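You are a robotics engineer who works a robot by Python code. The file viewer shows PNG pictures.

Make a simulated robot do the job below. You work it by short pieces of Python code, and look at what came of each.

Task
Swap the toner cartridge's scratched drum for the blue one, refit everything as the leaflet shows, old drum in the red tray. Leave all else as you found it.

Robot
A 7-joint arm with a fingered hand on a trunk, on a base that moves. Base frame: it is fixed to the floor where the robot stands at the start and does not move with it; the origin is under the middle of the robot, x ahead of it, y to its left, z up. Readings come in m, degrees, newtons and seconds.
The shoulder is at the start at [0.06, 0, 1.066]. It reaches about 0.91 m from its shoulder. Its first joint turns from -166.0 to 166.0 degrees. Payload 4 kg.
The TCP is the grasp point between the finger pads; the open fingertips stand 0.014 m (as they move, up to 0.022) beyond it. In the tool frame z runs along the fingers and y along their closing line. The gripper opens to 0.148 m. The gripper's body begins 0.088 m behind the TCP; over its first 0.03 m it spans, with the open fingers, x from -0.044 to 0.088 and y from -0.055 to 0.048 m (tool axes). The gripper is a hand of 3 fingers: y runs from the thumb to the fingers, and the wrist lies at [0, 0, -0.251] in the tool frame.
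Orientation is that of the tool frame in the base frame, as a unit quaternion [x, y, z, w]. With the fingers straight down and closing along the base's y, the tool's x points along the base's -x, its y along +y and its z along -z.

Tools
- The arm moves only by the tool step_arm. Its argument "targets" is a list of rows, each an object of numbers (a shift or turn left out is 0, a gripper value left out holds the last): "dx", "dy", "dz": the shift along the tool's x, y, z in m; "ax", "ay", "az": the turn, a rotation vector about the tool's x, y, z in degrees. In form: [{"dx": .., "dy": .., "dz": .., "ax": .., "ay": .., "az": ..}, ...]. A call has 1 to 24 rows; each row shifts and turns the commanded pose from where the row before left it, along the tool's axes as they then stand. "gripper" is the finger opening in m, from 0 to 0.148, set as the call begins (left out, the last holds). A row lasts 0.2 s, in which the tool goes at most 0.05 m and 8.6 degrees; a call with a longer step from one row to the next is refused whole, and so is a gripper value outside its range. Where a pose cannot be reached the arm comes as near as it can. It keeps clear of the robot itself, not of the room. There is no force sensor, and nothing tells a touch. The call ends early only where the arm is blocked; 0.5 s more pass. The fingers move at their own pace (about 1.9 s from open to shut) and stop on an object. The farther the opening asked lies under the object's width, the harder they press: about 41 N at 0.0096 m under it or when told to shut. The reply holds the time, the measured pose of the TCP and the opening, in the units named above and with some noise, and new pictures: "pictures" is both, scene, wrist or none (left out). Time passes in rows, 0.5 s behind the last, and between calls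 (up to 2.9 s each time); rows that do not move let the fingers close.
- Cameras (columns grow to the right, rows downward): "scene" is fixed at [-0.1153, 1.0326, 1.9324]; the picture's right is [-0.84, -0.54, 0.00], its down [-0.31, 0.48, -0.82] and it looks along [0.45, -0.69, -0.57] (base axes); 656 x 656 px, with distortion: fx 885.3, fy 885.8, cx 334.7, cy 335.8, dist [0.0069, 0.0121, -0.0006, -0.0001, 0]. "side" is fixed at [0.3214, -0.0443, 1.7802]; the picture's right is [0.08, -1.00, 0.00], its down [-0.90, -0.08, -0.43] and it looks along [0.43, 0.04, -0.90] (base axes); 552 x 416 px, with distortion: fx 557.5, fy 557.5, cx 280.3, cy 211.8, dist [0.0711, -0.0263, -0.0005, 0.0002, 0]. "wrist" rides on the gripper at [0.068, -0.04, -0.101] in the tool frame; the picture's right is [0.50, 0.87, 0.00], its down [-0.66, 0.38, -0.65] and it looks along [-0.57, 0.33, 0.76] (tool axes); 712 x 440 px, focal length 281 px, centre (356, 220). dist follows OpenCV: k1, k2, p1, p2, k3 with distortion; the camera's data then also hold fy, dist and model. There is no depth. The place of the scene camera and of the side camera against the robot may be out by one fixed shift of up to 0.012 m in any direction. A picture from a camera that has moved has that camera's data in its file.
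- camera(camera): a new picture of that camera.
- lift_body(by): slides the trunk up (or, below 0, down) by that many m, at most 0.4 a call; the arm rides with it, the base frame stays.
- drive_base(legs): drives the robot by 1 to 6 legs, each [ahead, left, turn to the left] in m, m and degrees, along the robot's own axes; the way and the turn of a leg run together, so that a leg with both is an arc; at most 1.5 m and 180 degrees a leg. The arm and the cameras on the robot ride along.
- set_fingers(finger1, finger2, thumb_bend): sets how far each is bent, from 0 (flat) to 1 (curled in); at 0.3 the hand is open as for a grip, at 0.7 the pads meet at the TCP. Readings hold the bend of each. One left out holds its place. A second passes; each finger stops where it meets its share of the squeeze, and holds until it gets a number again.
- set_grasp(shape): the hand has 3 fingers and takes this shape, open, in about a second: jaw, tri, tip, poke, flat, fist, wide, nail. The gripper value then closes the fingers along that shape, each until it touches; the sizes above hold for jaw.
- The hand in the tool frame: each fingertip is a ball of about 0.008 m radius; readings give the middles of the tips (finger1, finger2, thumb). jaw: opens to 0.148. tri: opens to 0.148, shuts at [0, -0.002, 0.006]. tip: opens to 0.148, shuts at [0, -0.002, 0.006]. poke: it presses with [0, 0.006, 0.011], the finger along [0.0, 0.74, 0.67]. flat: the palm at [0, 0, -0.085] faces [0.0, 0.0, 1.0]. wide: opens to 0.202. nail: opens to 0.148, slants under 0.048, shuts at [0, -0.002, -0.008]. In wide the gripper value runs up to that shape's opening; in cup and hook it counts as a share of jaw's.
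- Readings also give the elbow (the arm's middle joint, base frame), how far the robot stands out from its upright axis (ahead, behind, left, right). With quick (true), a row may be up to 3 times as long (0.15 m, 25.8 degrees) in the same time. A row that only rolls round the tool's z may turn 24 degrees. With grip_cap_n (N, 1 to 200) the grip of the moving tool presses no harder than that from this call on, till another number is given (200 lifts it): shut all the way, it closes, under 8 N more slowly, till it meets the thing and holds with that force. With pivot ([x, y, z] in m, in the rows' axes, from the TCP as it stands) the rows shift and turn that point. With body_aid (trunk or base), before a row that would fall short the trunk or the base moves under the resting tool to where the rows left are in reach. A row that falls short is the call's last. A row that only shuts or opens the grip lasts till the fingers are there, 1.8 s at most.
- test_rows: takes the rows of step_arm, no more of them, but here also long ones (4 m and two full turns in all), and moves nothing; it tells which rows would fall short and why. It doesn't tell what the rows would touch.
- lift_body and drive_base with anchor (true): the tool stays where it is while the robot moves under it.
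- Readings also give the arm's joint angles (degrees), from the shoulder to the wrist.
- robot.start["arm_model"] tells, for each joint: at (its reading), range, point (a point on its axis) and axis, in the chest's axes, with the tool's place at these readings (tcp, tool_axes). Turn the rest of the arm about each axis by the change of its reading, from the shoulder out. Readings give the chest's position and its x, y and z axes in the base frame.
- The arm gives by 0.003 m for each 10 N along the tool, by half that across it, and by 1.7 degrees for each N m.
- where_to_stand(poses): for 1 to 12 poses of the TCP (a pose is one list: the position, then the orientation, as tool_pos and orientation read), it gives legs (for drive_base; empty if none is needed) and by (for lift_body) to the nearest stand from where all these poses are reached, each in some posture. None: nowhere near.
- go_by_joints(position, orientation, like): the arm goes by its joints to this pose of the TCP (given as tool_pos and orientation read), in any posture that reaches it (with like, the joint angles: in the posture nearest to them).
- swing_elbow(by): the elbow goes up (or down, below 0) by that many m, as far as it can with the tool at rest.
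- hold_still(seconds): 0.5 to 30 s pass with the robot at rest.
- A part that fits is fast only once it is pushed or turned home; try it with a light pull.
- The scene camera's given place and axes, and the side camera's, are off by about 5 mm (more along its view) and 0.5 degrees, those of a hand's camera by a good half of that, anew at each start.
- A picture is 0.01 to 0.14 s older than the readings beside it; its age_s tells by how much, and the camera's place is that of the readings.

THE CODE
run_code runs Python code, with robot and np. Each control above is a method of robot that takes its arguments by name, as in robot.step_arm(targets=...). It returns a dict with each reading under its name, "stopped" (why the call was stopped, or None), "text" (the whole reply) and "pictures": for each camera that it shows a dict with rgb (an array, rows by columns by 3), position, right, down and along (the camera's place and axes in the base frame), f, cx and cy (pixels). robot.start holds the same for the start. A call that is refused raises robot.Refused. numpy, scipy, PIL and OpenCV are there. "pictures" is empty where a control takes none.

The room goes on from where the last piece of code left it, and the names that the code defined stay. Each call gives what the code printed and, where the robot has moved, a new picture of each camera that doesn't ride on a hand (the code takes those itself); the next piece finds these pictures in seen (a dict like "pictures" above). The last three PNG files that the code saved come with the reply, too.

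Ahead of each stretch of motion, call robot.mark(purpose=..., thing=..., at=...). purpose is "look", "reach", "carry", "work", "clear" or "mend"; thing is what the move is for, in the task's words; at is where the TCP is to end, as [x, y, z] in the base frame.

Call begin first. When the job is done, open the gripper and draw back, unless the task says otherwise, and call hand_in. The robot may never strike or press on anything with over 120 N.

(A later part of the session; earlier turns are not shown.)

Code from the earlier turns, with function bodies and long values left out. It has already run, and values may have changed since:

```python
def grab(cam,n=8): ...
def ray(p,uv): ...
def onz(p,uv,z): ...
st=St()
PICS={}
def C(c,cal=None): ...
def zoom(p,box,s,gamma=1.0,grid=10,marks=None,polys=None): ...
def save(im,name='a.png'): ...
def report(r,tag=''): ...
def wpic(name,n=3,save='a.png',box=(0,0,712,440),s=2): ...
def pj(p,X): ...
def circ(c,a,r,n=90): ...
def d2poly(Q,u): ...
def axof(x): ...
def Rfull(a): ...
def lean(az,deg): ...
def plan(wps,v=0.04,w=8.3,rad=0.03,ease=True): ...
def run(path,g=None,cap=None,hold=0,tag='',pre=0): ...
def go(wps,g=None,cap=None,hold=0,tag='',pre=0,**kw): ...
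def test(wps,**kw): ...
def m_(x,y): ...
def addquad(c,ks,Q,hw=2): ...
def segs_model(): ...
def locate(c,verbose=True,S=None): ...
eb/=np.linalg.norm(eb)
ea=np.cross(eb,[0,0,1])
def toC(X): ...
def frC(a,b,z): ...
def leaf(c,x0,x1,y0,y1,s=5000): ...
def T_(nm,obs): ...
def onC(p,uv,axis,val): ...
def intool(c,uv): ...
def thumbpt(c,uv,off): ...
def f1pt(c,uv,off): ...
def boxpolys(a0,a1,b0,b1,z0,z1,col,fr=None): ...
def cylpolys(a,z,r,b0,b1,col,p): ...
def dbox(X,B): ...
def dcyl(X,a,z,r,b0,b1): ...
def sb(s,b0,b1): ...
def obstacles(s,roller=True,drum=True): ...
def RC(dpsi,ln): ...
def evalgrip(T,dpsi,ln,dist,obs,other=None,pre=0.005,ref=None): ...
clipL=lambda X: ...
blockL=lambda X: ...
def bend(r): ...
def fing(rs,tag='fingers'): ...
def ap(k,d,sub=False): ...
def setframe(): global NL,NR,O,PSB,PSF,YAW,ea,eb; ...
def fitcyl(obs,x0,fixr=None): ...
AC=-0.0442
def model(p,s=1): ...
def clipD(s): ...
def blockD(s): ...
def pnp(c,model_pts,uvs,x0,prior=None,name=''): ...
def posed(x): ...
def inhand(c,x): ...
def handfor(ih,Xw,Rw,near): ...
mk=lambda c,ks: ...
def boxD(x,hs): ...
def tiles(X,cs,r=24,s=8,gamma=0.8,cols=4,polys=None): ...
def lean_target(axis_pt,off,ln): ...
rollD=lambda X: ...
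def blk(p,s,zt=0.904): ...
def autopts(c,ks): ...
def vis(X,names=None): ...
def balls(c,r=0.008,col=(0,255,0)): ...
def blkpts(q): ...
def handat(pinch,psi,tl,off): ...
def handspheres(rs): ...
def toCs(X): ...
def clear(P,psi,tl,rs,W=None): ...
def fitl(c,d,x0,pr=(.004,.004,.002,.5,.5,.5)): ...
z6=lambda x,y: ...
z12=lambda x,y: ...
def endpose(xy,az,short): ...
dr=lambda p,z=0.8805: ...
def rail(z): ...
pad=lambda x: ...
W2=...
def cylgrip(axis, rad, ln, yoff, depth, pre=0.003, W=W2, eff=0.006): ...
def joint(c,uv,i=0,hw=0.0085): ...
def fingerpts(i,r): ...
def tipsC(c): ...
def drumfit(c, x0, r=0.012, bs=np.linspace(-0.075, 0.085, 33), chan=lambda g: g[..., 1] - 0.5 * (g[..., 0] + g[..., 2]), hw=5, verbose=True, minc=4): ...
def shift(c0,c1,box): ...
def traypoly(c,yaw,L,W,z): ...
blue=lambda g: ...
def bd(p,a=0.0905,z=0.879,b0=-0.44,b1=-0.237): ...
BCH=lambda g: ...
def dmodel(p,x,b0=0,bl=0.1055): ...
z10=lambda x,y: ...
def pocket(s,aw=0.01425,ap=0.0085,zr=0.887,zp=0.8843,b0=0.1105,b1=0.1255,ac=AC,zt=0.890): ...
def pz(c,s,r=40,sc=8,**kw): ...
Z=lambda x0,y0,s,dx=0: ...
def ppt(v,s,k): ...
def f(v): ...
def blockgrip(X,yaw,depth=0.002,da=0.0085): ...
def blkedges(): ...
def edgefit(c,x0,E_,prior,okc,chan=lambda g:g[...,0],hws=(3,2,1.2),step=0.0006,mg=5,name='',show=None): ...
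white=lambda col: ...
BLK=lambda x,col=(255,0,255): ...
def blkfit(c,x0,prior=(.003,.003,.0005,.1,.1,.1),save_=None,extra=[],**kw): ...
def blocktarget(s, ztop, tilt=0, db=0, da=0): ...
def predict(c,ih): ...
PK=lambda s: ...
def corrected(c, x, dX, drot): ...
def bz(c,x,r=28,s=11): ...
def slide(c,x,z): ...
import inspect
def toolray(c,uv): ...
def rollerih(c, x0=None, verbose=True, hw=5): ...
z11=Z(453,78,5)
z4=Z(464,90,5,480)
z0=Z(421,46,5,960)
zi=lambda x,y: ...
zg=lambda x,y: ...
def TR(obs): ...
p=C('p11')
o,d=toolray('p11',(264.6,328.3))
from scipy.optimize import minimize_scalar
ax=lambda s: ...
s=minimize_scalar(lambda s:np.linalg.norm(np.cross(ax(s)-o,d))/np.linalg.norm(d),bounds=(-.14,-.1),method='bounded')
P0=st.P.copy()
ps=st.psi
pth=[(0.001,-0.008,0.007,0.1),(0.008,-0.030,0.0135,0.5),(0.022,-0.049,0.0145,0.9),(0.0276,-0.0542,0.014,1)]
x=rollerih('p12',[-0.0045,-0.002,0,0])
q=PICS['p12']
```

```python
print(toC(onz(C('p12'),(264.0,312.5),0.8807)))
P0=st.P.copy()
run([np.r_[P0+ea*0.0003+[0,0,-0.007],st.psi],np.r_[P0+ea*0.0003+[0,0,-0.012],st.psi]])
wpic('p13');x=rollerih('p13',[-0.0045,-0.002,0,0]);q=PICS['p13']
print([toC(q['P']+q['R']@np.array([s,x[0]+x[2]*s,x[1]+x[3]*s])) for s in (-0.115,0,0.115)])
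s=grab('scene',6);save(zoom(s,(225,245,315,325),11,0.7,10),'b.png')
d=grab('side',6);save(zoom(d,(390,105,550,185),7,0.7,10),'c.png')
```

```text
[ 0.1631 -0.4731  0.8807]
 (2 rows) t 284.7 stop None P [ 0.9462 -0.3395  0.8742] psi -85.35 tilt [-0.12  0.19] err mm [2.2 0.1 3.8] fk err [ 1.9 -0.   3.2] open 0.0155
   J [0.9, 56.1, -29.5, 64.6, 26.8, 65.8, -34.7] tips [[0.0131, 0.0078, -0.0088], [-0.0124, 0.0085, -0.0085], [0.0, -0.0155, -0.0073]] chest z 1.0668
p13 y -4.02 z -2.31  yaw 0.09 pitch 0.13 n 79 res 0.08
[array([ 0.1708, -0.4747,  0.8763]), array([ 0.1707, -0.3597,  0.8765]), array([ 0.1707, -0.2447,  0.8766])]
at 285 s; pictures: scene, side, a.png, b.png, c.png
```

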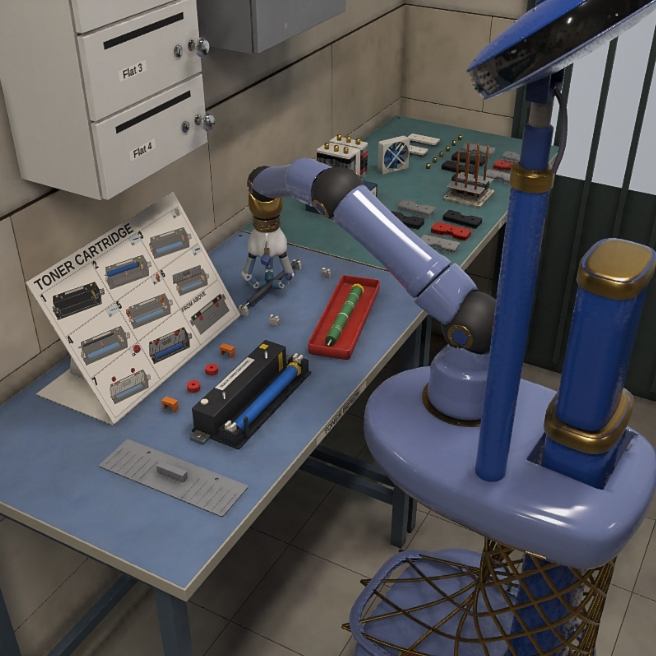

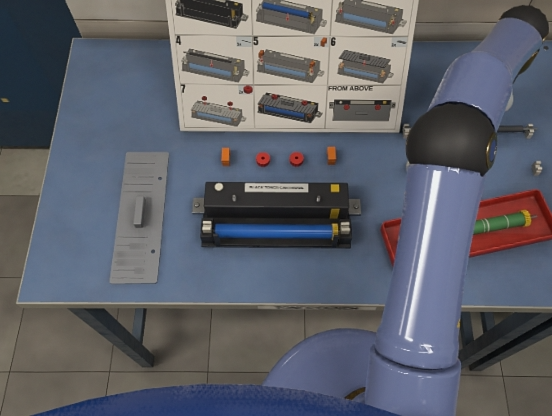

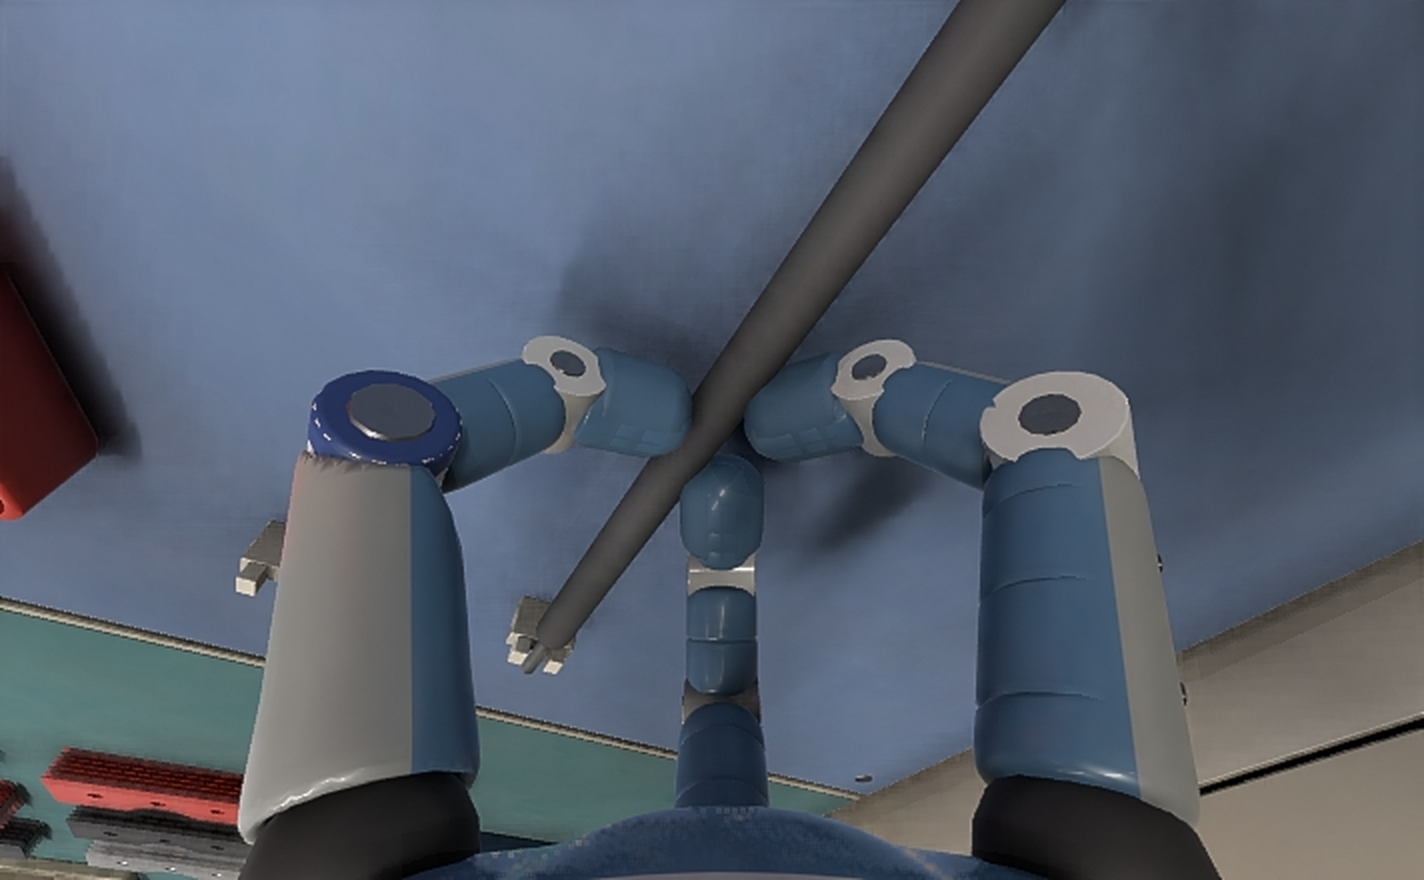

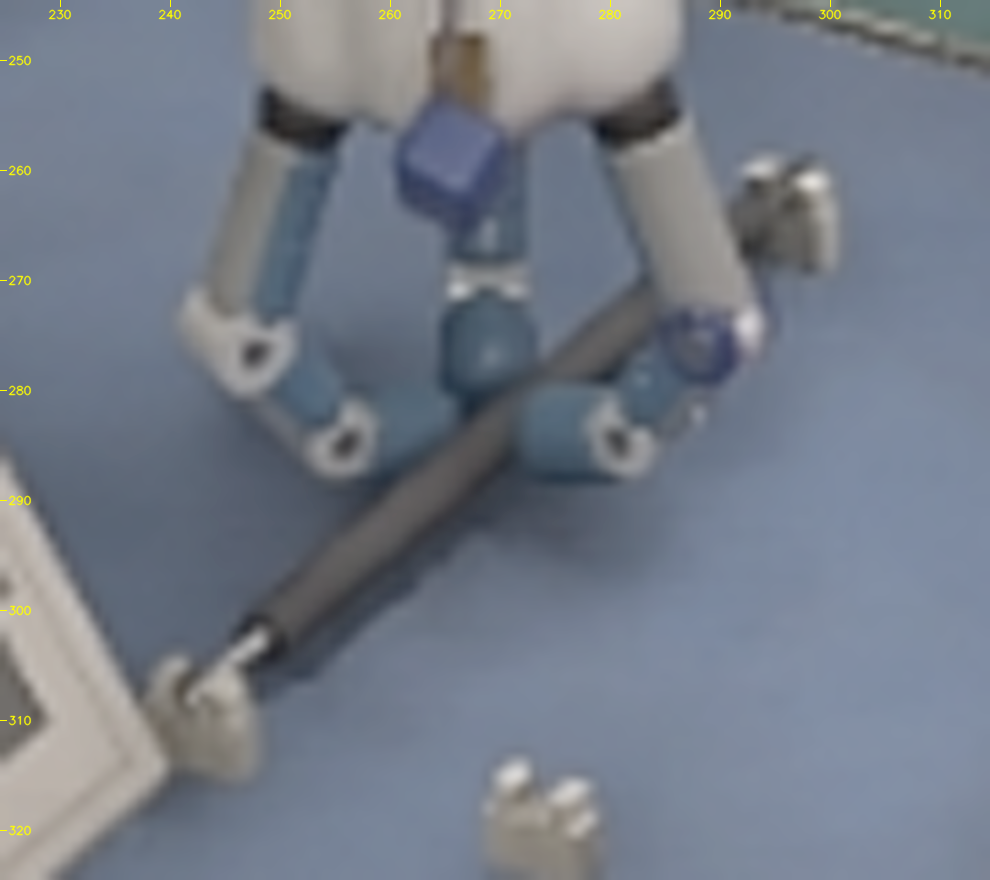

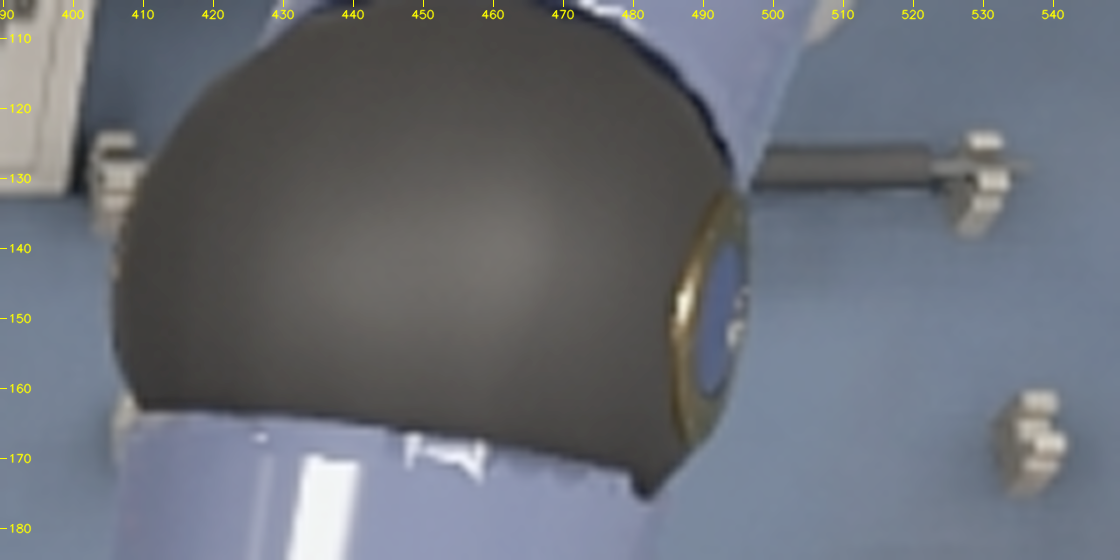

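```python
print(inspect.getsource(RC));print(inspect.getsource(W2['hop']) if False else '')
axis=np.array([AC,0,0.8985])
W3=dict(W2);W3['drum']=lambda X:np.hypot(X[:,0]-AC,X[:,2]-0.880)-0.012
for ln in (0,3,6,10):
    for yoff in (0.004,0.008):
        cylgrip(axis,0.006,ln,yoff,0.001,W=W3,eff=0.0062)
for c in ('h1','h2','h3','h4','h5','r1','r2','r3','r4'): print(c,(PICS[c]['tips']*1000).round(1).tolist(),PICS[c]['opening'],toC(PICS[c]['P']))
```

```text
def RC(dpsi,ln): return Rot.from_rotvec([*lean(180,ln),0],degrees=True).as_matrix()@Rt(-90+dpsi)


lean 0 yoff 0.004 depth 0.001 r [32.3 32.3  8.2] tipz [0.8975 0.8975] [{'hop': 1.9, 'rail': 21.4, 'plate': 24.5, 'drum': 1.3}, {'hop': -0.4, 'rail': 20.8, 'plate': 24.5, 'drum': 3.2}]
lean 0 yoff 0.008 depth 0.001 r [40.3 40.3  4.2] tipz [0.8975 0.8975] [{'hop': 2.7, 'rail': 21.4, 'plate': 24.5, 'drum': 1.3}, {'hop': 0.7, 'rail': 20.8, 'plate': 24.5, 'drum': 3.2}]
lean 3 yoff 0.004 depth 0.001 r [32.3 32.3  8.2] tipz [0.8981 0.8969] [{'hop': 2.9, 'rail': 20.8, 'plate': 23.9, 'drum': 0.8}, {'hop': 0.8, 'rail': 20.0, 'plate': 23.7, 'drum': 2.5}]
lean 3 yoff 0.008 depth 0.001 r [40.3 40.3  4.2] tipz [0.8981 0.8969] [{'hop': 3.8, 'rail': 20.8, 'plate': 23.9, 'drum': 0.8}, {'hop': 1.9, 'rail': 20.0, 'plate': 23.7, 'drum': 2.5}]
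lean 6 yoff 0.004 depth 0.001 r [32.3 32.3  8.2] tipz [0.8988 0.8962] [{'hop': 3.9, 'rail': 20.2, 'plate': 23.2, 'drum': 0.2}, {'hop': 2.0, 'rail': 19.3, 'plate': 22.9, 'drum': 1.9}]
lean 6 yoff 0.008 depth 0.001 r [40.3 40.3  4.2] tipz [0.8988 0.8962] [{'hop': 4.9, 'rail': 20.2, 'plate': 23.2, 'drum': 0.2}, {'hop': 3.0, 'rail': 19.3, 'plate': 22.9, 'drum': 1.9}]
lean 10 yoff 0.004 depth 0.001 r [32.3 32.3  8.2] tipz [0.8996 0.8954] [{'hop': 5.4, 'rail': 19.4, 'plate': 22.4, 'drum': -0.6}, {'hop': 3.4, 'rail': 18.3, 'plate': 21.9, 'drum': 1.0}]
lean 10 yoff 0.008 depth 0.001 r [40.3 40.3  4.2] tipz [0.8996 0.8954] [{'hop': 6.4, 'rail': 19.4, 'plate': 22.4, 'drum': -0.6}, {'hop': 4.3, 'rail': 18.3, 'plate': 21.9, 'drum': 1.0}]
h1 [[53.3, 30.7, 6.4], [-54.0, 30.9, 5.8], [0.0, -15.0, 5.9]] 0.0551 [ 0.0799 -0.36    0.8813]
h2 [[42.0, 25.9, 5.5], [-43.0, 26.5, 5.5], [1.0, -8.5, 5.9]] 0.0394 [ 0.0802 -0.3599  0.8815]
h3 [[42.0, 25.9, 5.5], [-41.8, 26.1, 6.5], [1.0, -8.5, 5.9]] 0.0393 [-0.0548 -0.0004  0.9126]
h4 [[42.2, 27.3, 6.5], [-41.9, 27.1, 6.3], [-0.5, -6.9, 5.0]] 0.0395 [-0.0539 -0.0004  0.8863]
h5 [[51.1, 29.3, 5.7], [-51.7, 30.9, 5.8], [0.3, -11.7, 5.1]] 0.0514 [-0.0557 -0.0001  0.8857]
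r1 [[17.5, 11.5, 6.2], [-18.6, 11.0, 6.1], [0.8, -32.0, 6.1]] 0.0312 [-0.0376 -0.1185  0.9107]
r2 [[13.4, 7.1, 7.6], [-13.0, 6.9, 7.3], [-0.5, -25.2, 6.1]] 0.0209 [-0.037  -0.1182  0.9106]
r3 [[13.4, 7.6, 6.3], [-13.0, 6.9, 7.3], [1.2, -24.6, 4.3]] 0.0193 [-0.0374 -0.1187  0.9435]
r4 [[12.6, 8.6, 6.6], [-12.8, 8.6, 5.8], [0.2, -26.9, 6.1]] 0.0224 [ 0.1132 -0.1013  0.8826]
at 285 s; pictures: none, as the robot has not moved
```

```python
err=st.M-st.P
GR2=frC(0.170-0.005,-0.3597,0.8815)
robot.mark(purpose='mend',thing='black roller',at=list(map(float,GR2)))
P0=st.P.copy();H=GR2-[0.0012,0,0.0032]+[0,0,0.019]
run([np.r_[P0+[0,0,0.006],st.psi],np.r_[P0+[0,0,0.018]-ea*0.002,st.psi],np.r_[H,st.psi]],g=0.026,pre=2,cap=8)
r=fing([0.044,0.044,0.013])
wpic('p14');print(tipsC('p14'))
```

```text
(5 rows) t 286.5 stop None P [ 0.9372 -0.3411  0.9006] psi -85.36 tilt [-0.03  0.19] err mm [ 1.9 -0.7  3.3] fk err [ 1.4 -0.8  2.3] open 0.0246
   J [0.5, 52.5, -30.0, 66.8, 25.7, 67.1, -35.0] tips [[0.0176, 0.0101, -0.0087], [-0.0177, 0.0094, -0.0082], [0.0004, -0.0208, -0.0078]] chest z 1.0667
fingers t 287.7 stop None P [ 0.9376 -0.341   0.9002] psi -85.36 tilt [-0.12  0.15] err mm [ 2.2 -0.6  2.9] fk err [ 1.5 -0.3  2.3] open 0.0217
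   J [0.5, 52.6, -30.0, 66.6, 25.7, 67.3, -34.9] tips [[0.0282, 0.0156, -0.0022], [-0.028, 0.0157, -0.0018], [0.0, -0.0069, -0.0054]] chest z 1.0667
   bend [0.59, 0.59, 0.66] r [32.2212 32.098   6.9   ] asked [44. 44. 13.]
[[ 0.1815 -0.3322  0.9025]
 [ 0.1817 -0.3884  0.9019]
 [ 0.1591 -0.3604  0.9056]]
at 288 s; pictures: scene, side, a.png
```

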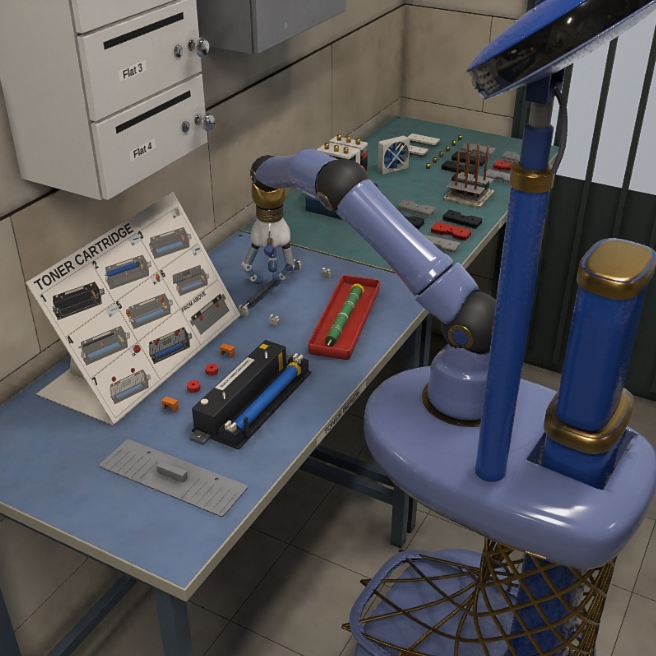

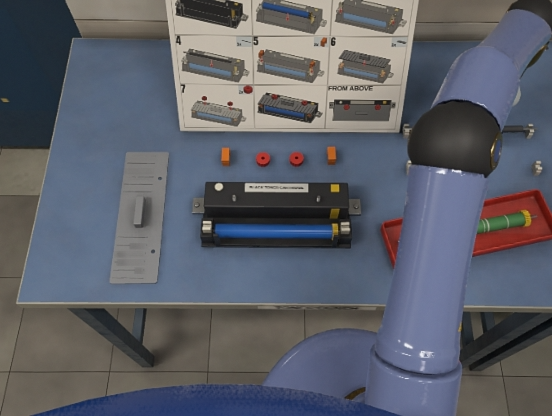

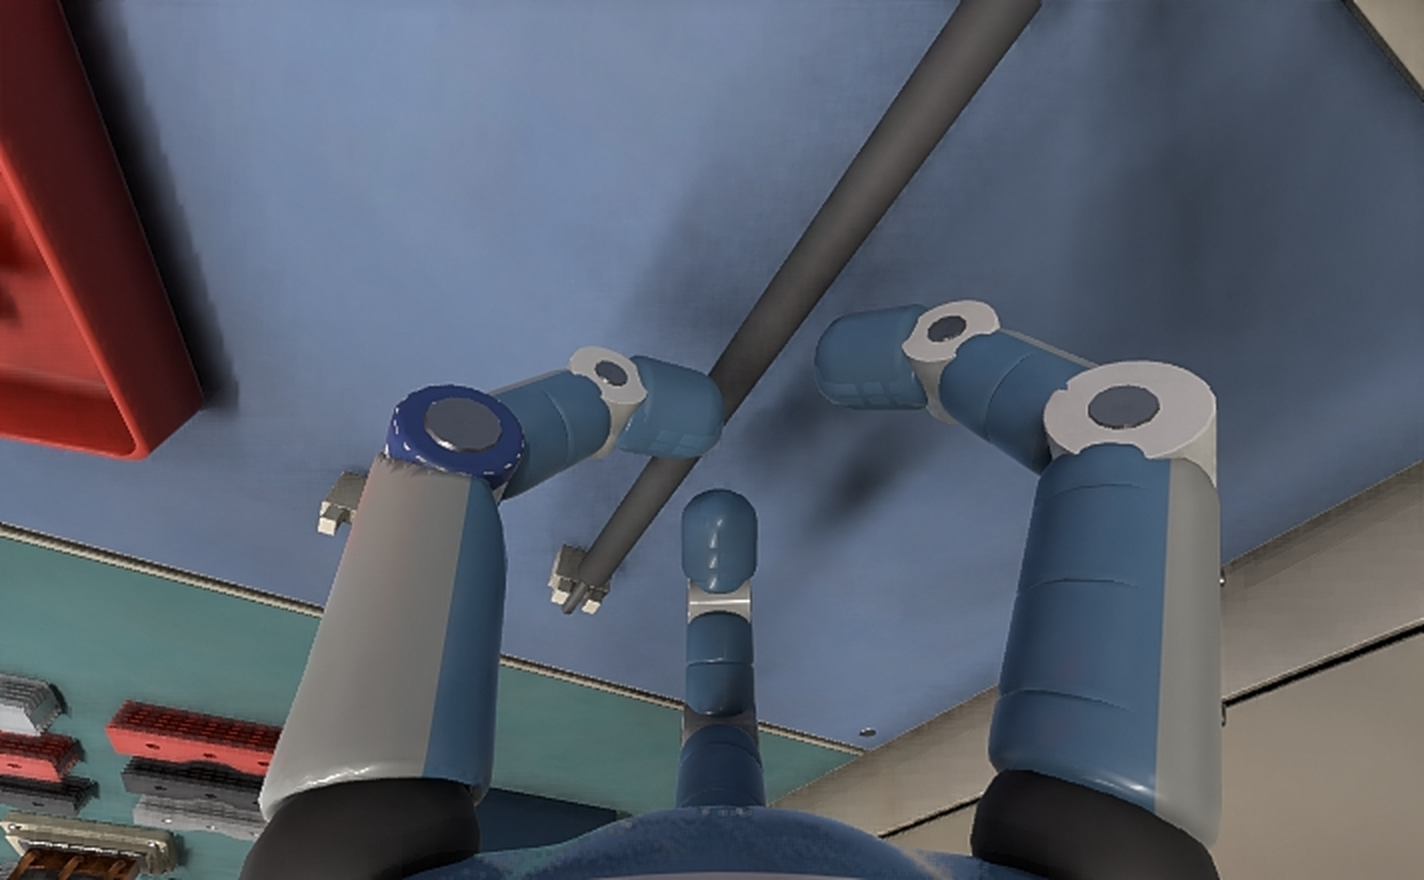

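```python
r=robot.hold_still(seconds=1.0);report(r,'hold');print(r['bend'],r['shape'])
wpic('p15');print(tipsC('p15'))
```

```text
hold t 288.7 stop None P [ 0.9376 -0.341   0.9002] psi -85.36 tilt [-0.12  0.15] err mm [ 2.2 -0.6  2.9] fk err [ 1.5 -0.3  2.3] open 0.0256
   J [0.5, 52.6, -30.0, 66.6, 25.7, 67.3, -34.9] tips [[0.0328, 0.0191, 0.002], [-0.0324, 0.019, 0.0012], [-0.0011, -0.0036, -0.0046]] chest z 1.0667
[0.55, 0.55, 0.83] fingers
[[ 0.185  -0.3276  0.8983]
 [ 0.185  -0.3928  0.8989]
 [ 0.1624 -0.3615  0.9048]]
at 289 s; pictures: scene, side, a.png
```

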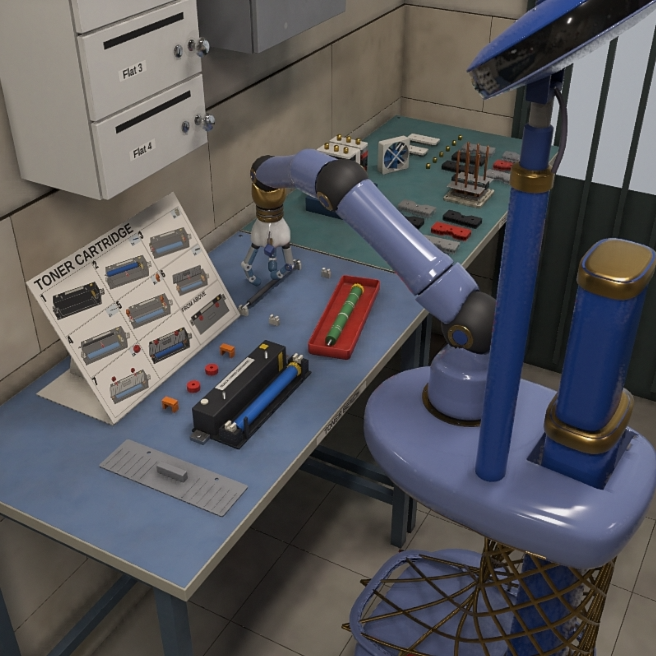

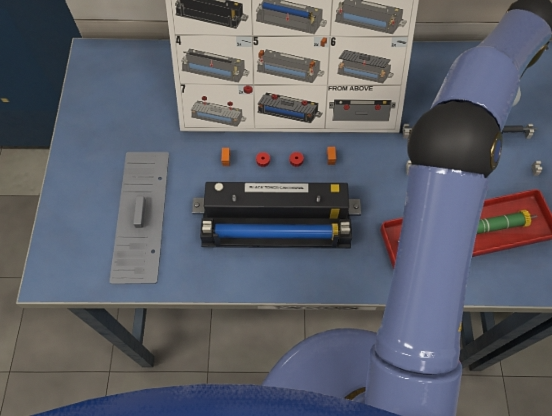

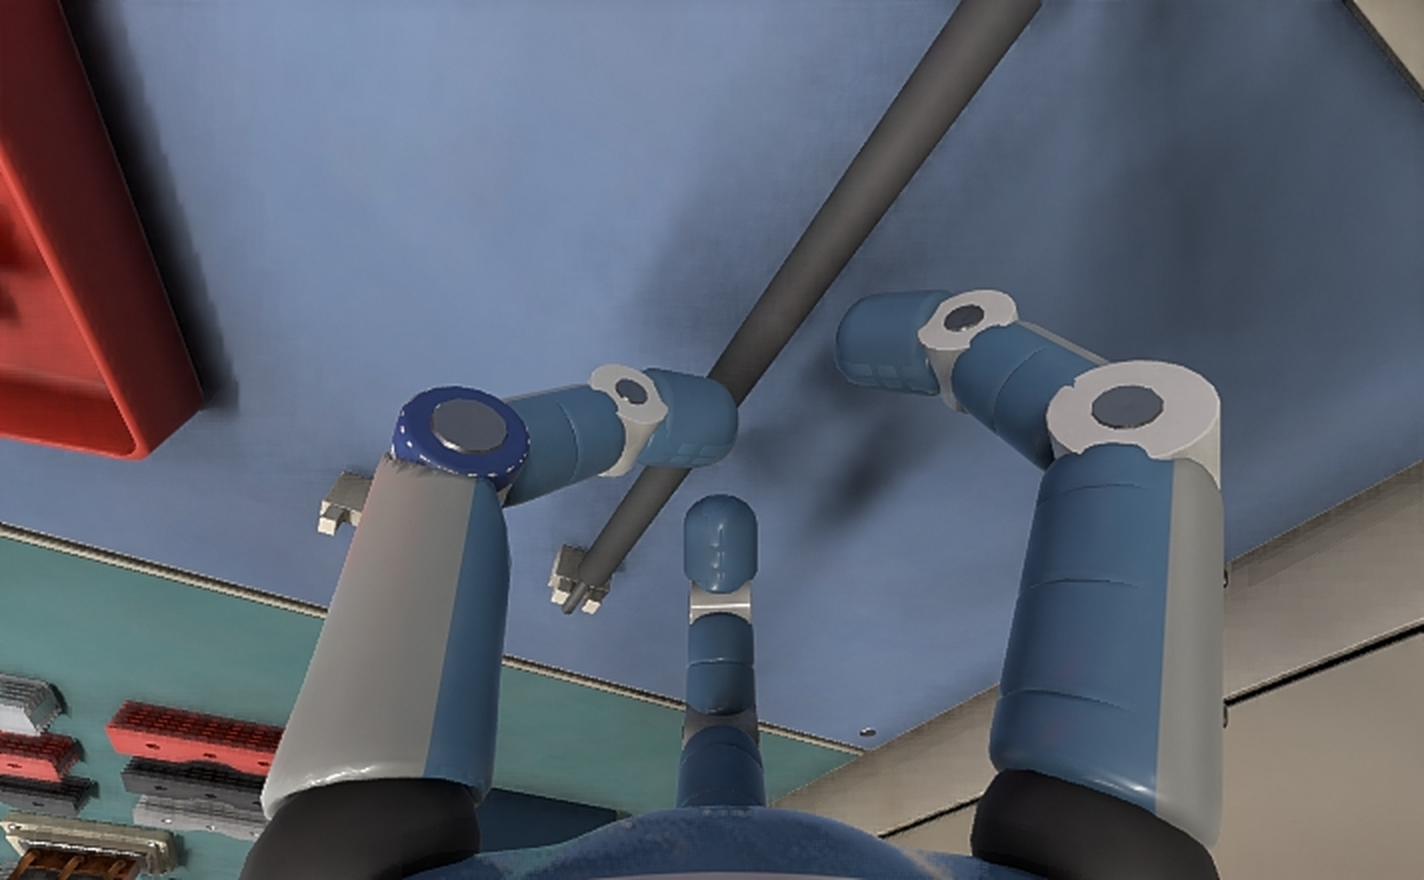

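```python
r=robot.hold_still(seconds=1.5);report(r,'hold');print(r['bend'],r['shape'])
wpic('p16');print(tipsC('p16'))
```

```text
hold t 290.2 stop None P [ 0.9376 -0.341   0.9002] psi -85.36 tilt [-0.12  0.15] err mm [ 2.2 -0.6  2.9] fk err [ 1.5 -0.3  2.3] open 0.037
   J [0.5, 52.6, -30.0, 66.6, 25.7, 67.3, -34.9] tips [[0.0377, 0.0221, 0.0057], [-0.0381, 0.0216, 0.0055], [0.0004, -0.013, 0.0065]] chest z 1.0667
[0.51, 0.51, 0.67] fingers
[[ 0.188  -0.3227  0.8946]
 [ 0.1876 -0.3985  0.8946]
 [ 0.153  -0.36    0.8938]]
at 290 s; pictures: scene, side, a.png
```

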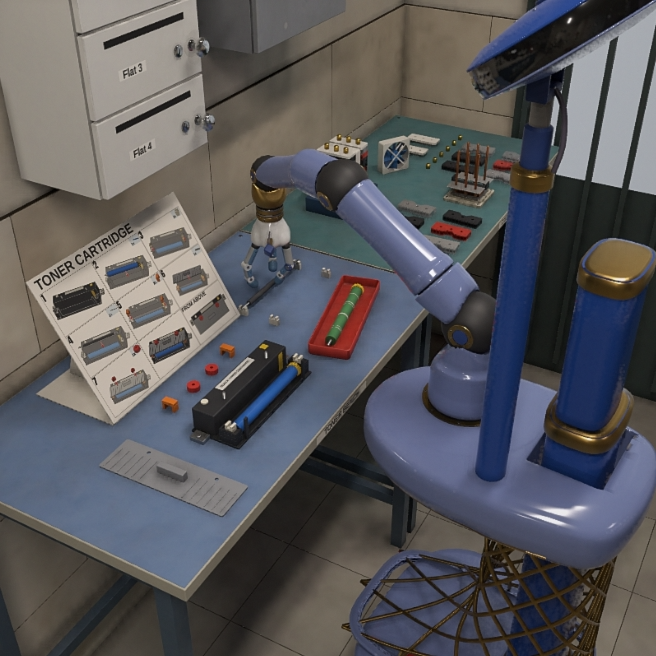

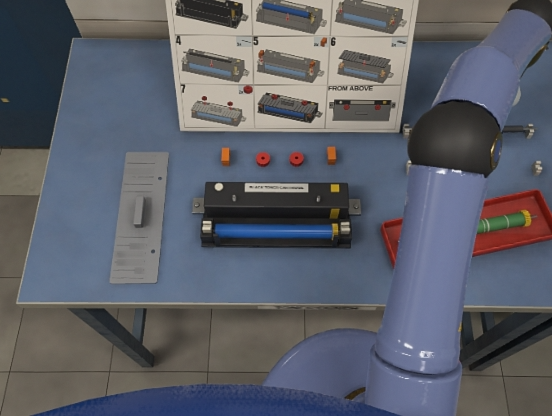

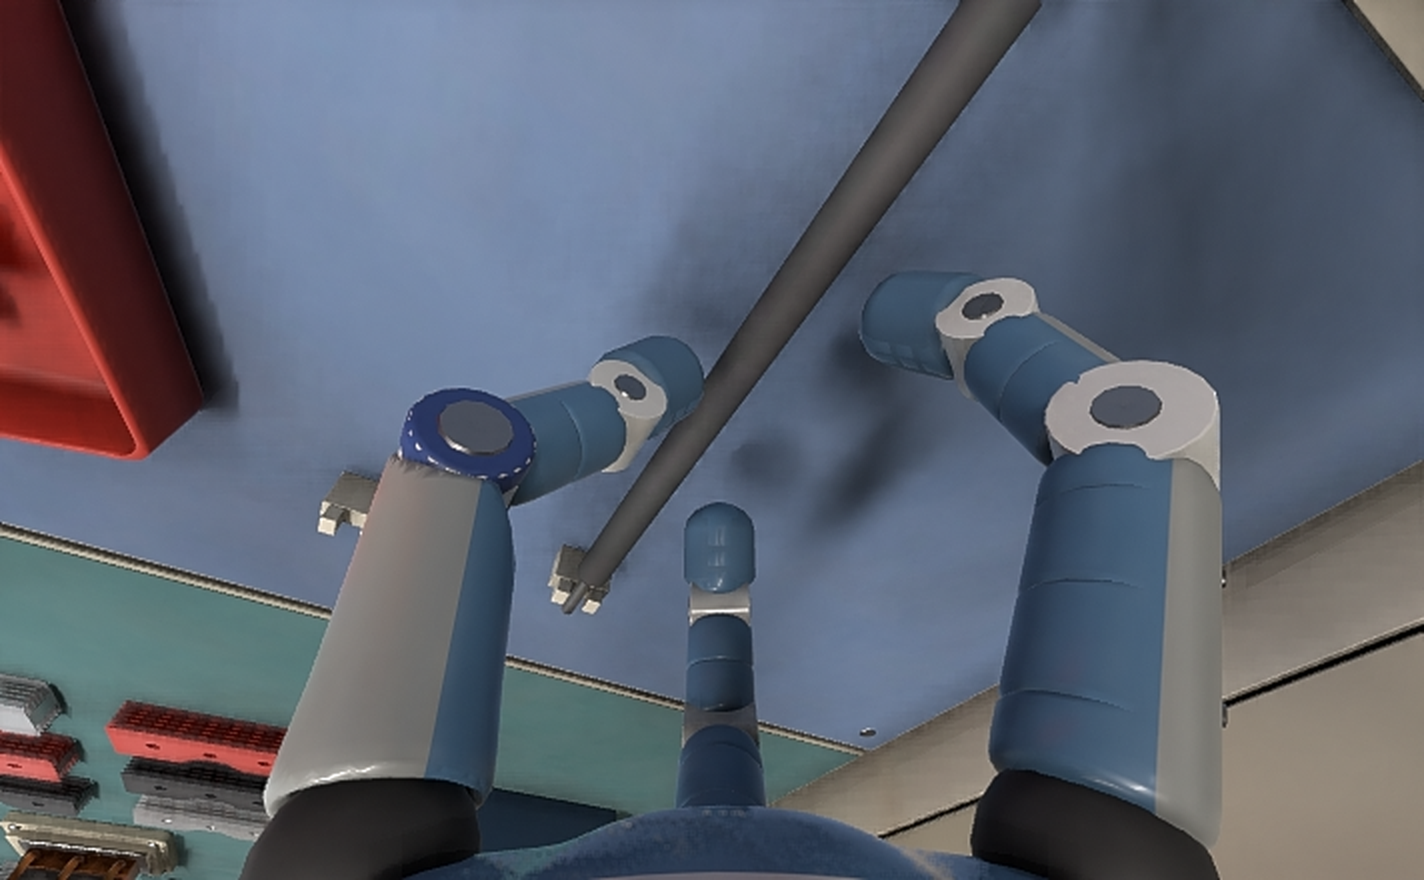

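```python
x=rollerih('p16',[0.004,0.023,0,0]);q=PICS['p16']
print([toC(q['P']+q['R']@np.array([s,x[0]+x[2]*s,x[1]+x[3]*s])) for s in (-0.115,0,0.115)])
T=st.P+(GR2-st.M)-[0,0,0.0003]
go([(T,st.psi,0.008)])
wpic('p17');print(tipsC('p17'));x=rollerih('p17',[0.005,0.005,0,0]);q=PICS['p17']
print([toC(q['P']+q['R']@np.array([s,x[0]+x[2]*s,x[1]+x[3]*s])) for s in (-0.115,0,0.115)])
```

```text
p16 y 4.59 z 23.50  yaw 0.11 pitch 0.23 n 80 res 0.03
[array([ 0.1705, -0.4753,  0.8769]), array([ 0.1705, -0.3603,  0.8767]), array([ 0.1706, -0.2453,  0.8766])]
 (3 rows) t 291.1 stop None P [ 0.936  -0.341   0.8813] psi -85.36 tilt [-0.21  0.14] err mm [ 1.7 -1.3  3.1] fk err [ 1.6 -1.   3.3] open 0.037
   J [0.6, 53.7, -29.4, 67.8, 26.0, 65.0, -35.2] tips [[0.0377, 0.0221, 0.0057], [-0.0381, 0.0216, 0.0055], [0.0004, -0.013, 0.0065]] chest z 1.0667
[[ 0.1864 -0.3226  0.8757]
 [ 0.186  -0.3984  0.8757]
 [ 0.1514 -0.3599  0.8749]]
p17 y 5.27 z 4.80  yaw 0.06 pitch 0.19 n 79 res 0.08
[array([ 0.1697, -0.4753,  0.8766]), array([ 0.1697, -0.3603,  0.8765]), array([ 0.1696, -0.2453,  0.8765])]
at 291 s; pictures: scene, side, a.png
```

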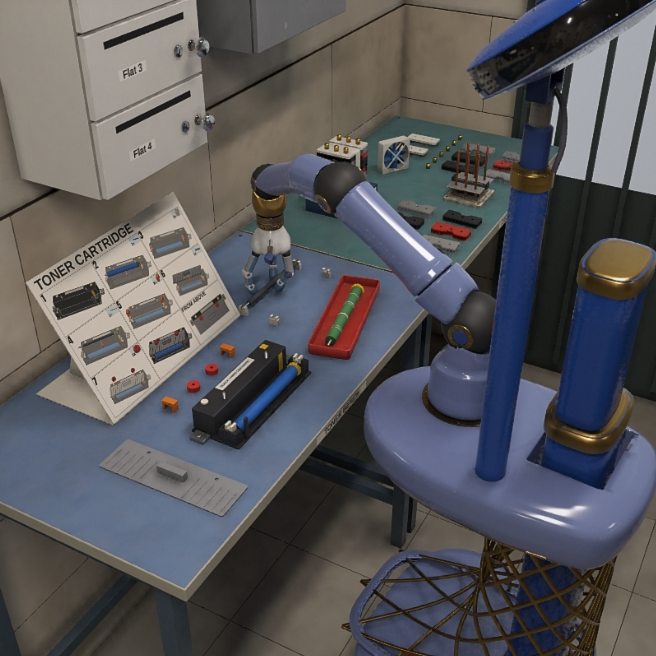

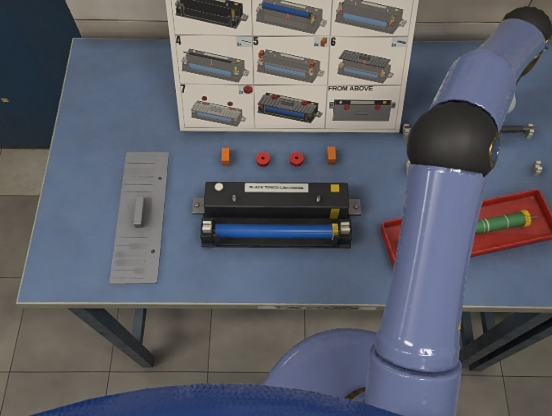

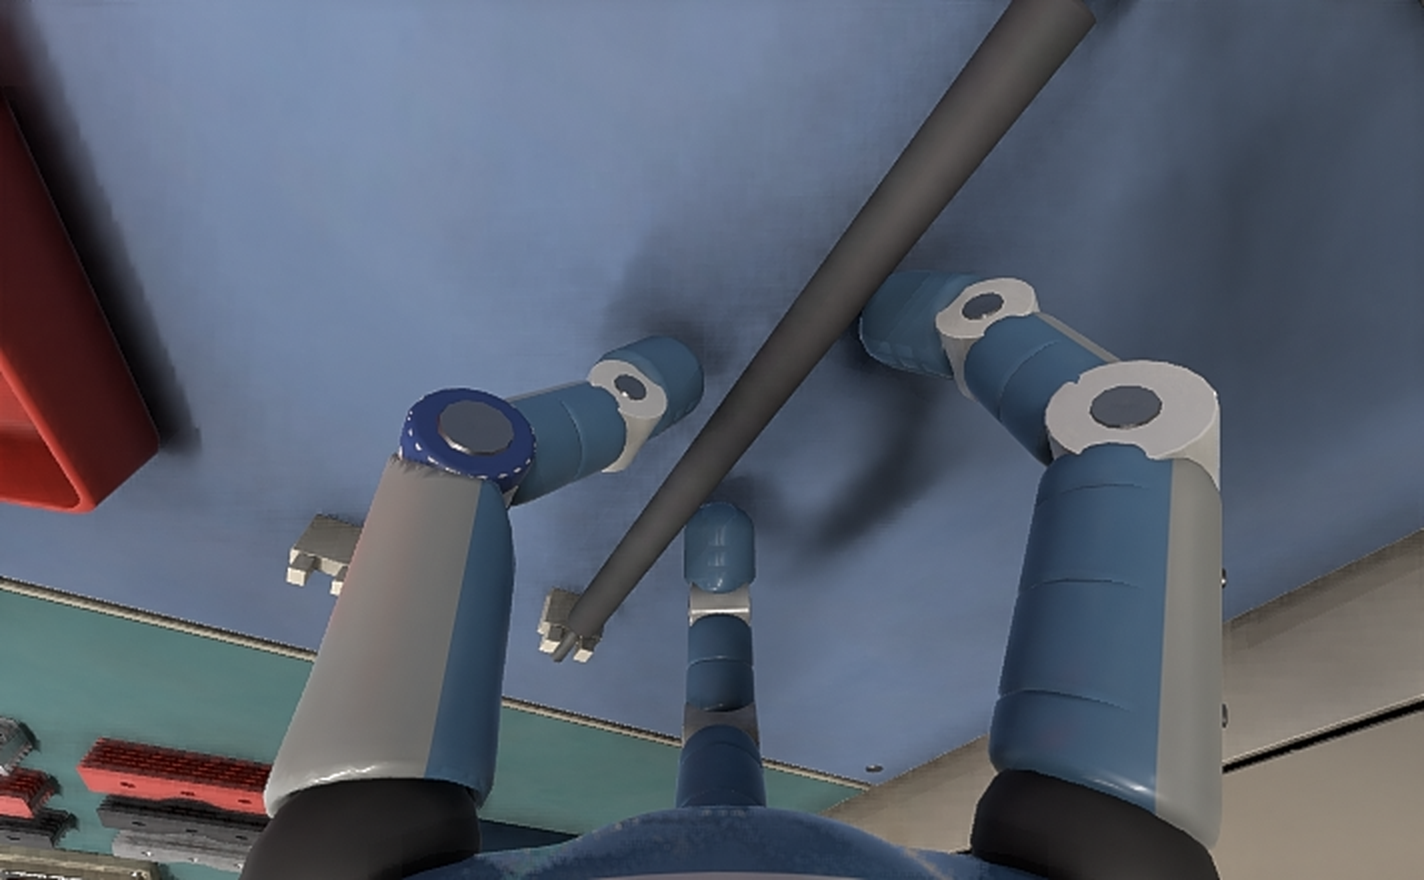

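```python
r=fing([0.0325,0.0325,0.0055])
wpic('p18',box=(156,60,556,380),s=3);x=rollerih('p18',[0.005,0.005,0,0])
```

```text
fingers t 292.4 stop None P [ 0.9361 -0.3411  0.8816] psi -85.36 tilt [-0.12  0.14] err mm [ 1.8 -1.4  3.3] fk err [ 1.6 -1.   3.3] open 0.0229
   J [0.6, 53.7, -29.4, 67.8, 26.0, 65.0, -35.2] tips [[0.029, 0.0173, 0.0064], [-0.0293, 0.0171, 0.0055], [-0.0001, -0.0074, 0.0051]] chest z 1.0667
   bend [0.56, 0.56, 0.71] r [33.764  33.9238  7.4   ] asked [32.5 32.5  5.5]
p18 y 5.50 z 4.95  yaw -0.05 pitch 0.22 n 80 res 0.03
at 292 s; pictures: scene, side, a.png
```

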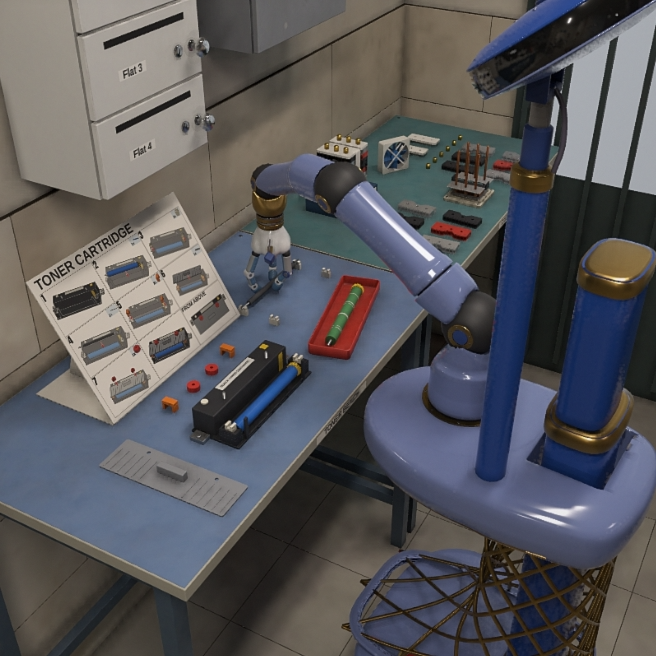

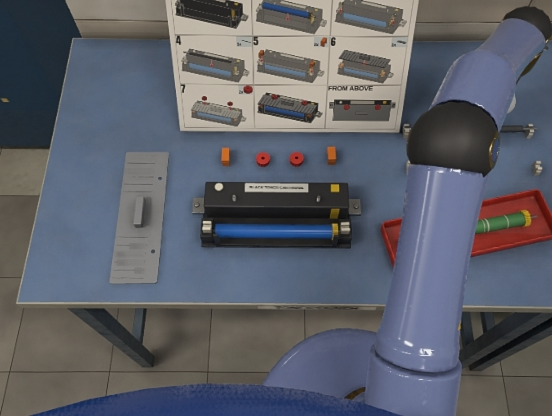

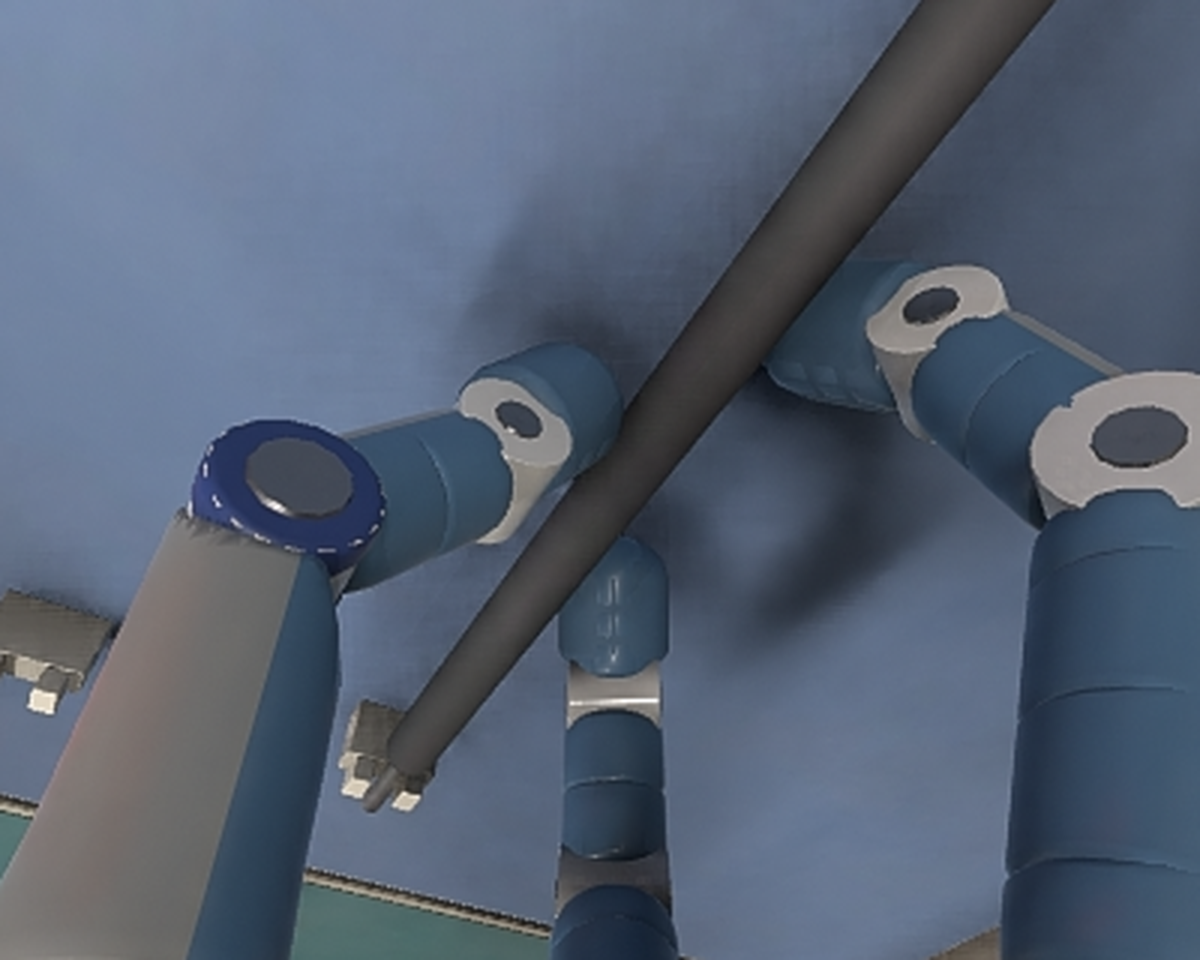

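```python
robot.mark(purpose='carry',thing='black roller',at=list(map(float,frC(AC-0.005,0,0.915))))
P0=st.P.copy()
run([np.r_[P0+[0,0,z],st.psi] for z in (0.002,0.006,0.010,0.012)],pre=2)
wpic('p19',box=(156,60,556,380),s=3);x=rollerih('p19',[0.005,0.005,0,0])
print(shift('p18','p19',(420,0,520,100)))
```

```text
(6 rows) t 293.9 stop None P [ 0.9362 -0.3412  0.8931] psi -85.37 tilt [-0.14  0.13] err mm [ 1.9 -1.5  2.8] fk err [ 2.  -1.4  3.1] open 0.0222
   J [0.6, 52.8, -29.6, 67.3, 25.6, 66.2, -35.0] tips [[0.0288, 0.0158, 0.0057], [-0.0289, 0.0172, 0.0066], [0.0002, -0.0075, 0.0051]] chest z 1.0667
p19 y 4.47 z 4.85  yaw -0.56 pitch -0.45 n 80 res 0.06
[-4.0347 -0.4503]
at 294 s; pictures: scene, side, a.png
```

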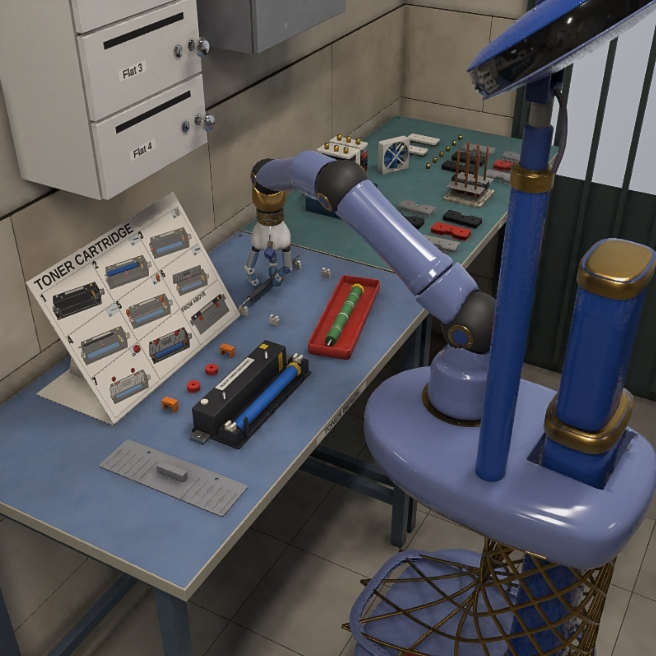

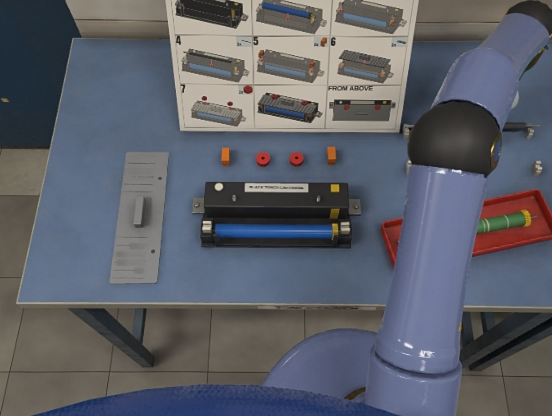

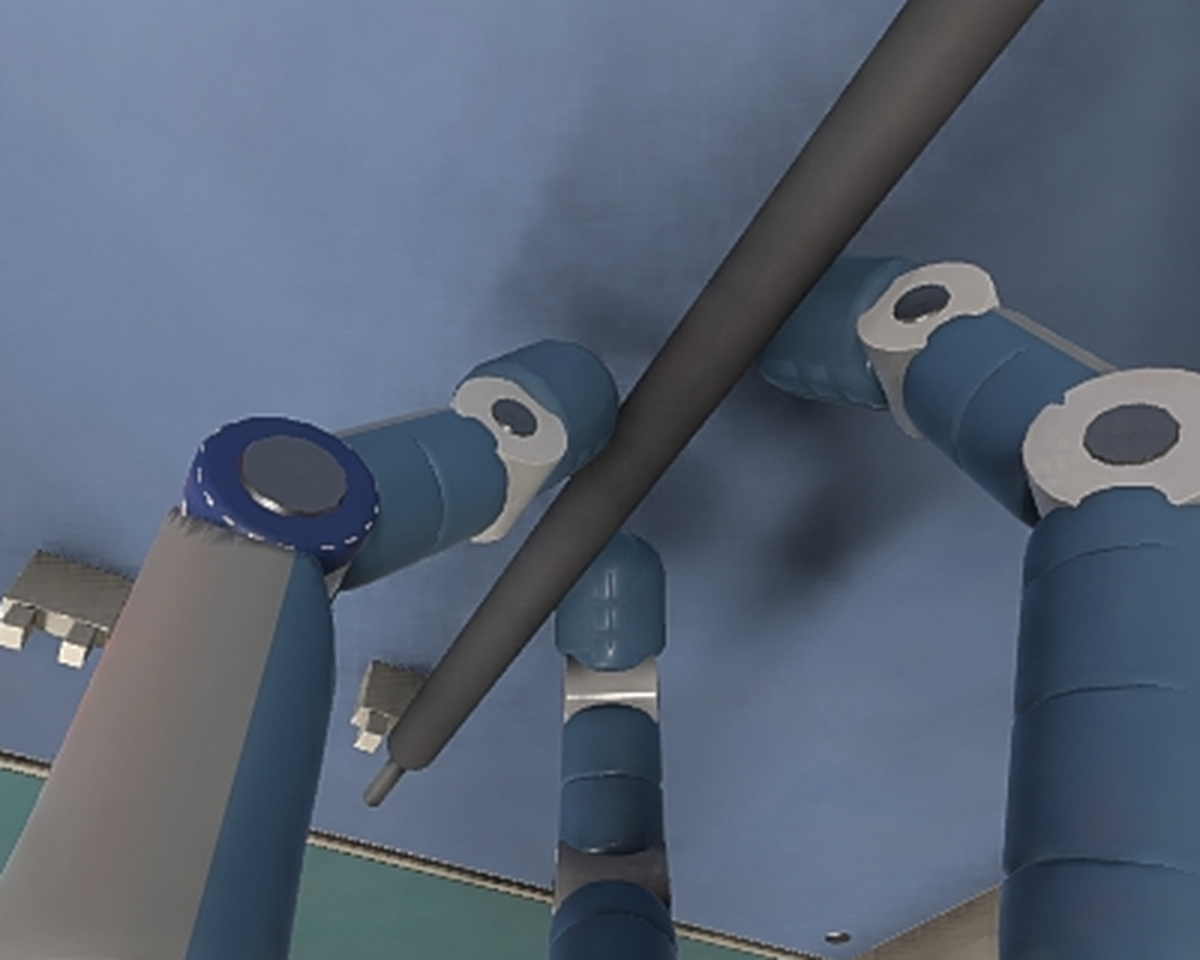

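```python
r=robot.hold_still(seconds=1.5);report(r,'hold')
wpic('p20',save=None);x=rollerih('p20',[0.005,0.005,0,0])
print(shift('p19','p20',(420,0,520,100)),shift('p19','p20',(272,305,292,335)))
```

```text
hold t 295.4 stop None P [ 0.9362 -0.341   0.8928] psi -85.37 tilt [-0.16  0.14] err mm [ 1.9 -1.3  2.6] fk err [ 1.6 -1.2  3.1] open 0.0222
   J [0.6, 52.8, -29.6, 67.3, 25.6, 66.3, -35.0] tips [[0.0288, 0.0158, 0.0057], [-0.0289, 0.0172, 0.0066], [0.0002, -0.0075, 0.0051]] chest z 1.0667
p20 y 4.51 z 4.94  yaw -0.59 pitch -0.53 n 80 res 0.06
[-0.0236  0.0246] [-0.1772  0.204 ]
at 295 s; pictures: scene, side
```

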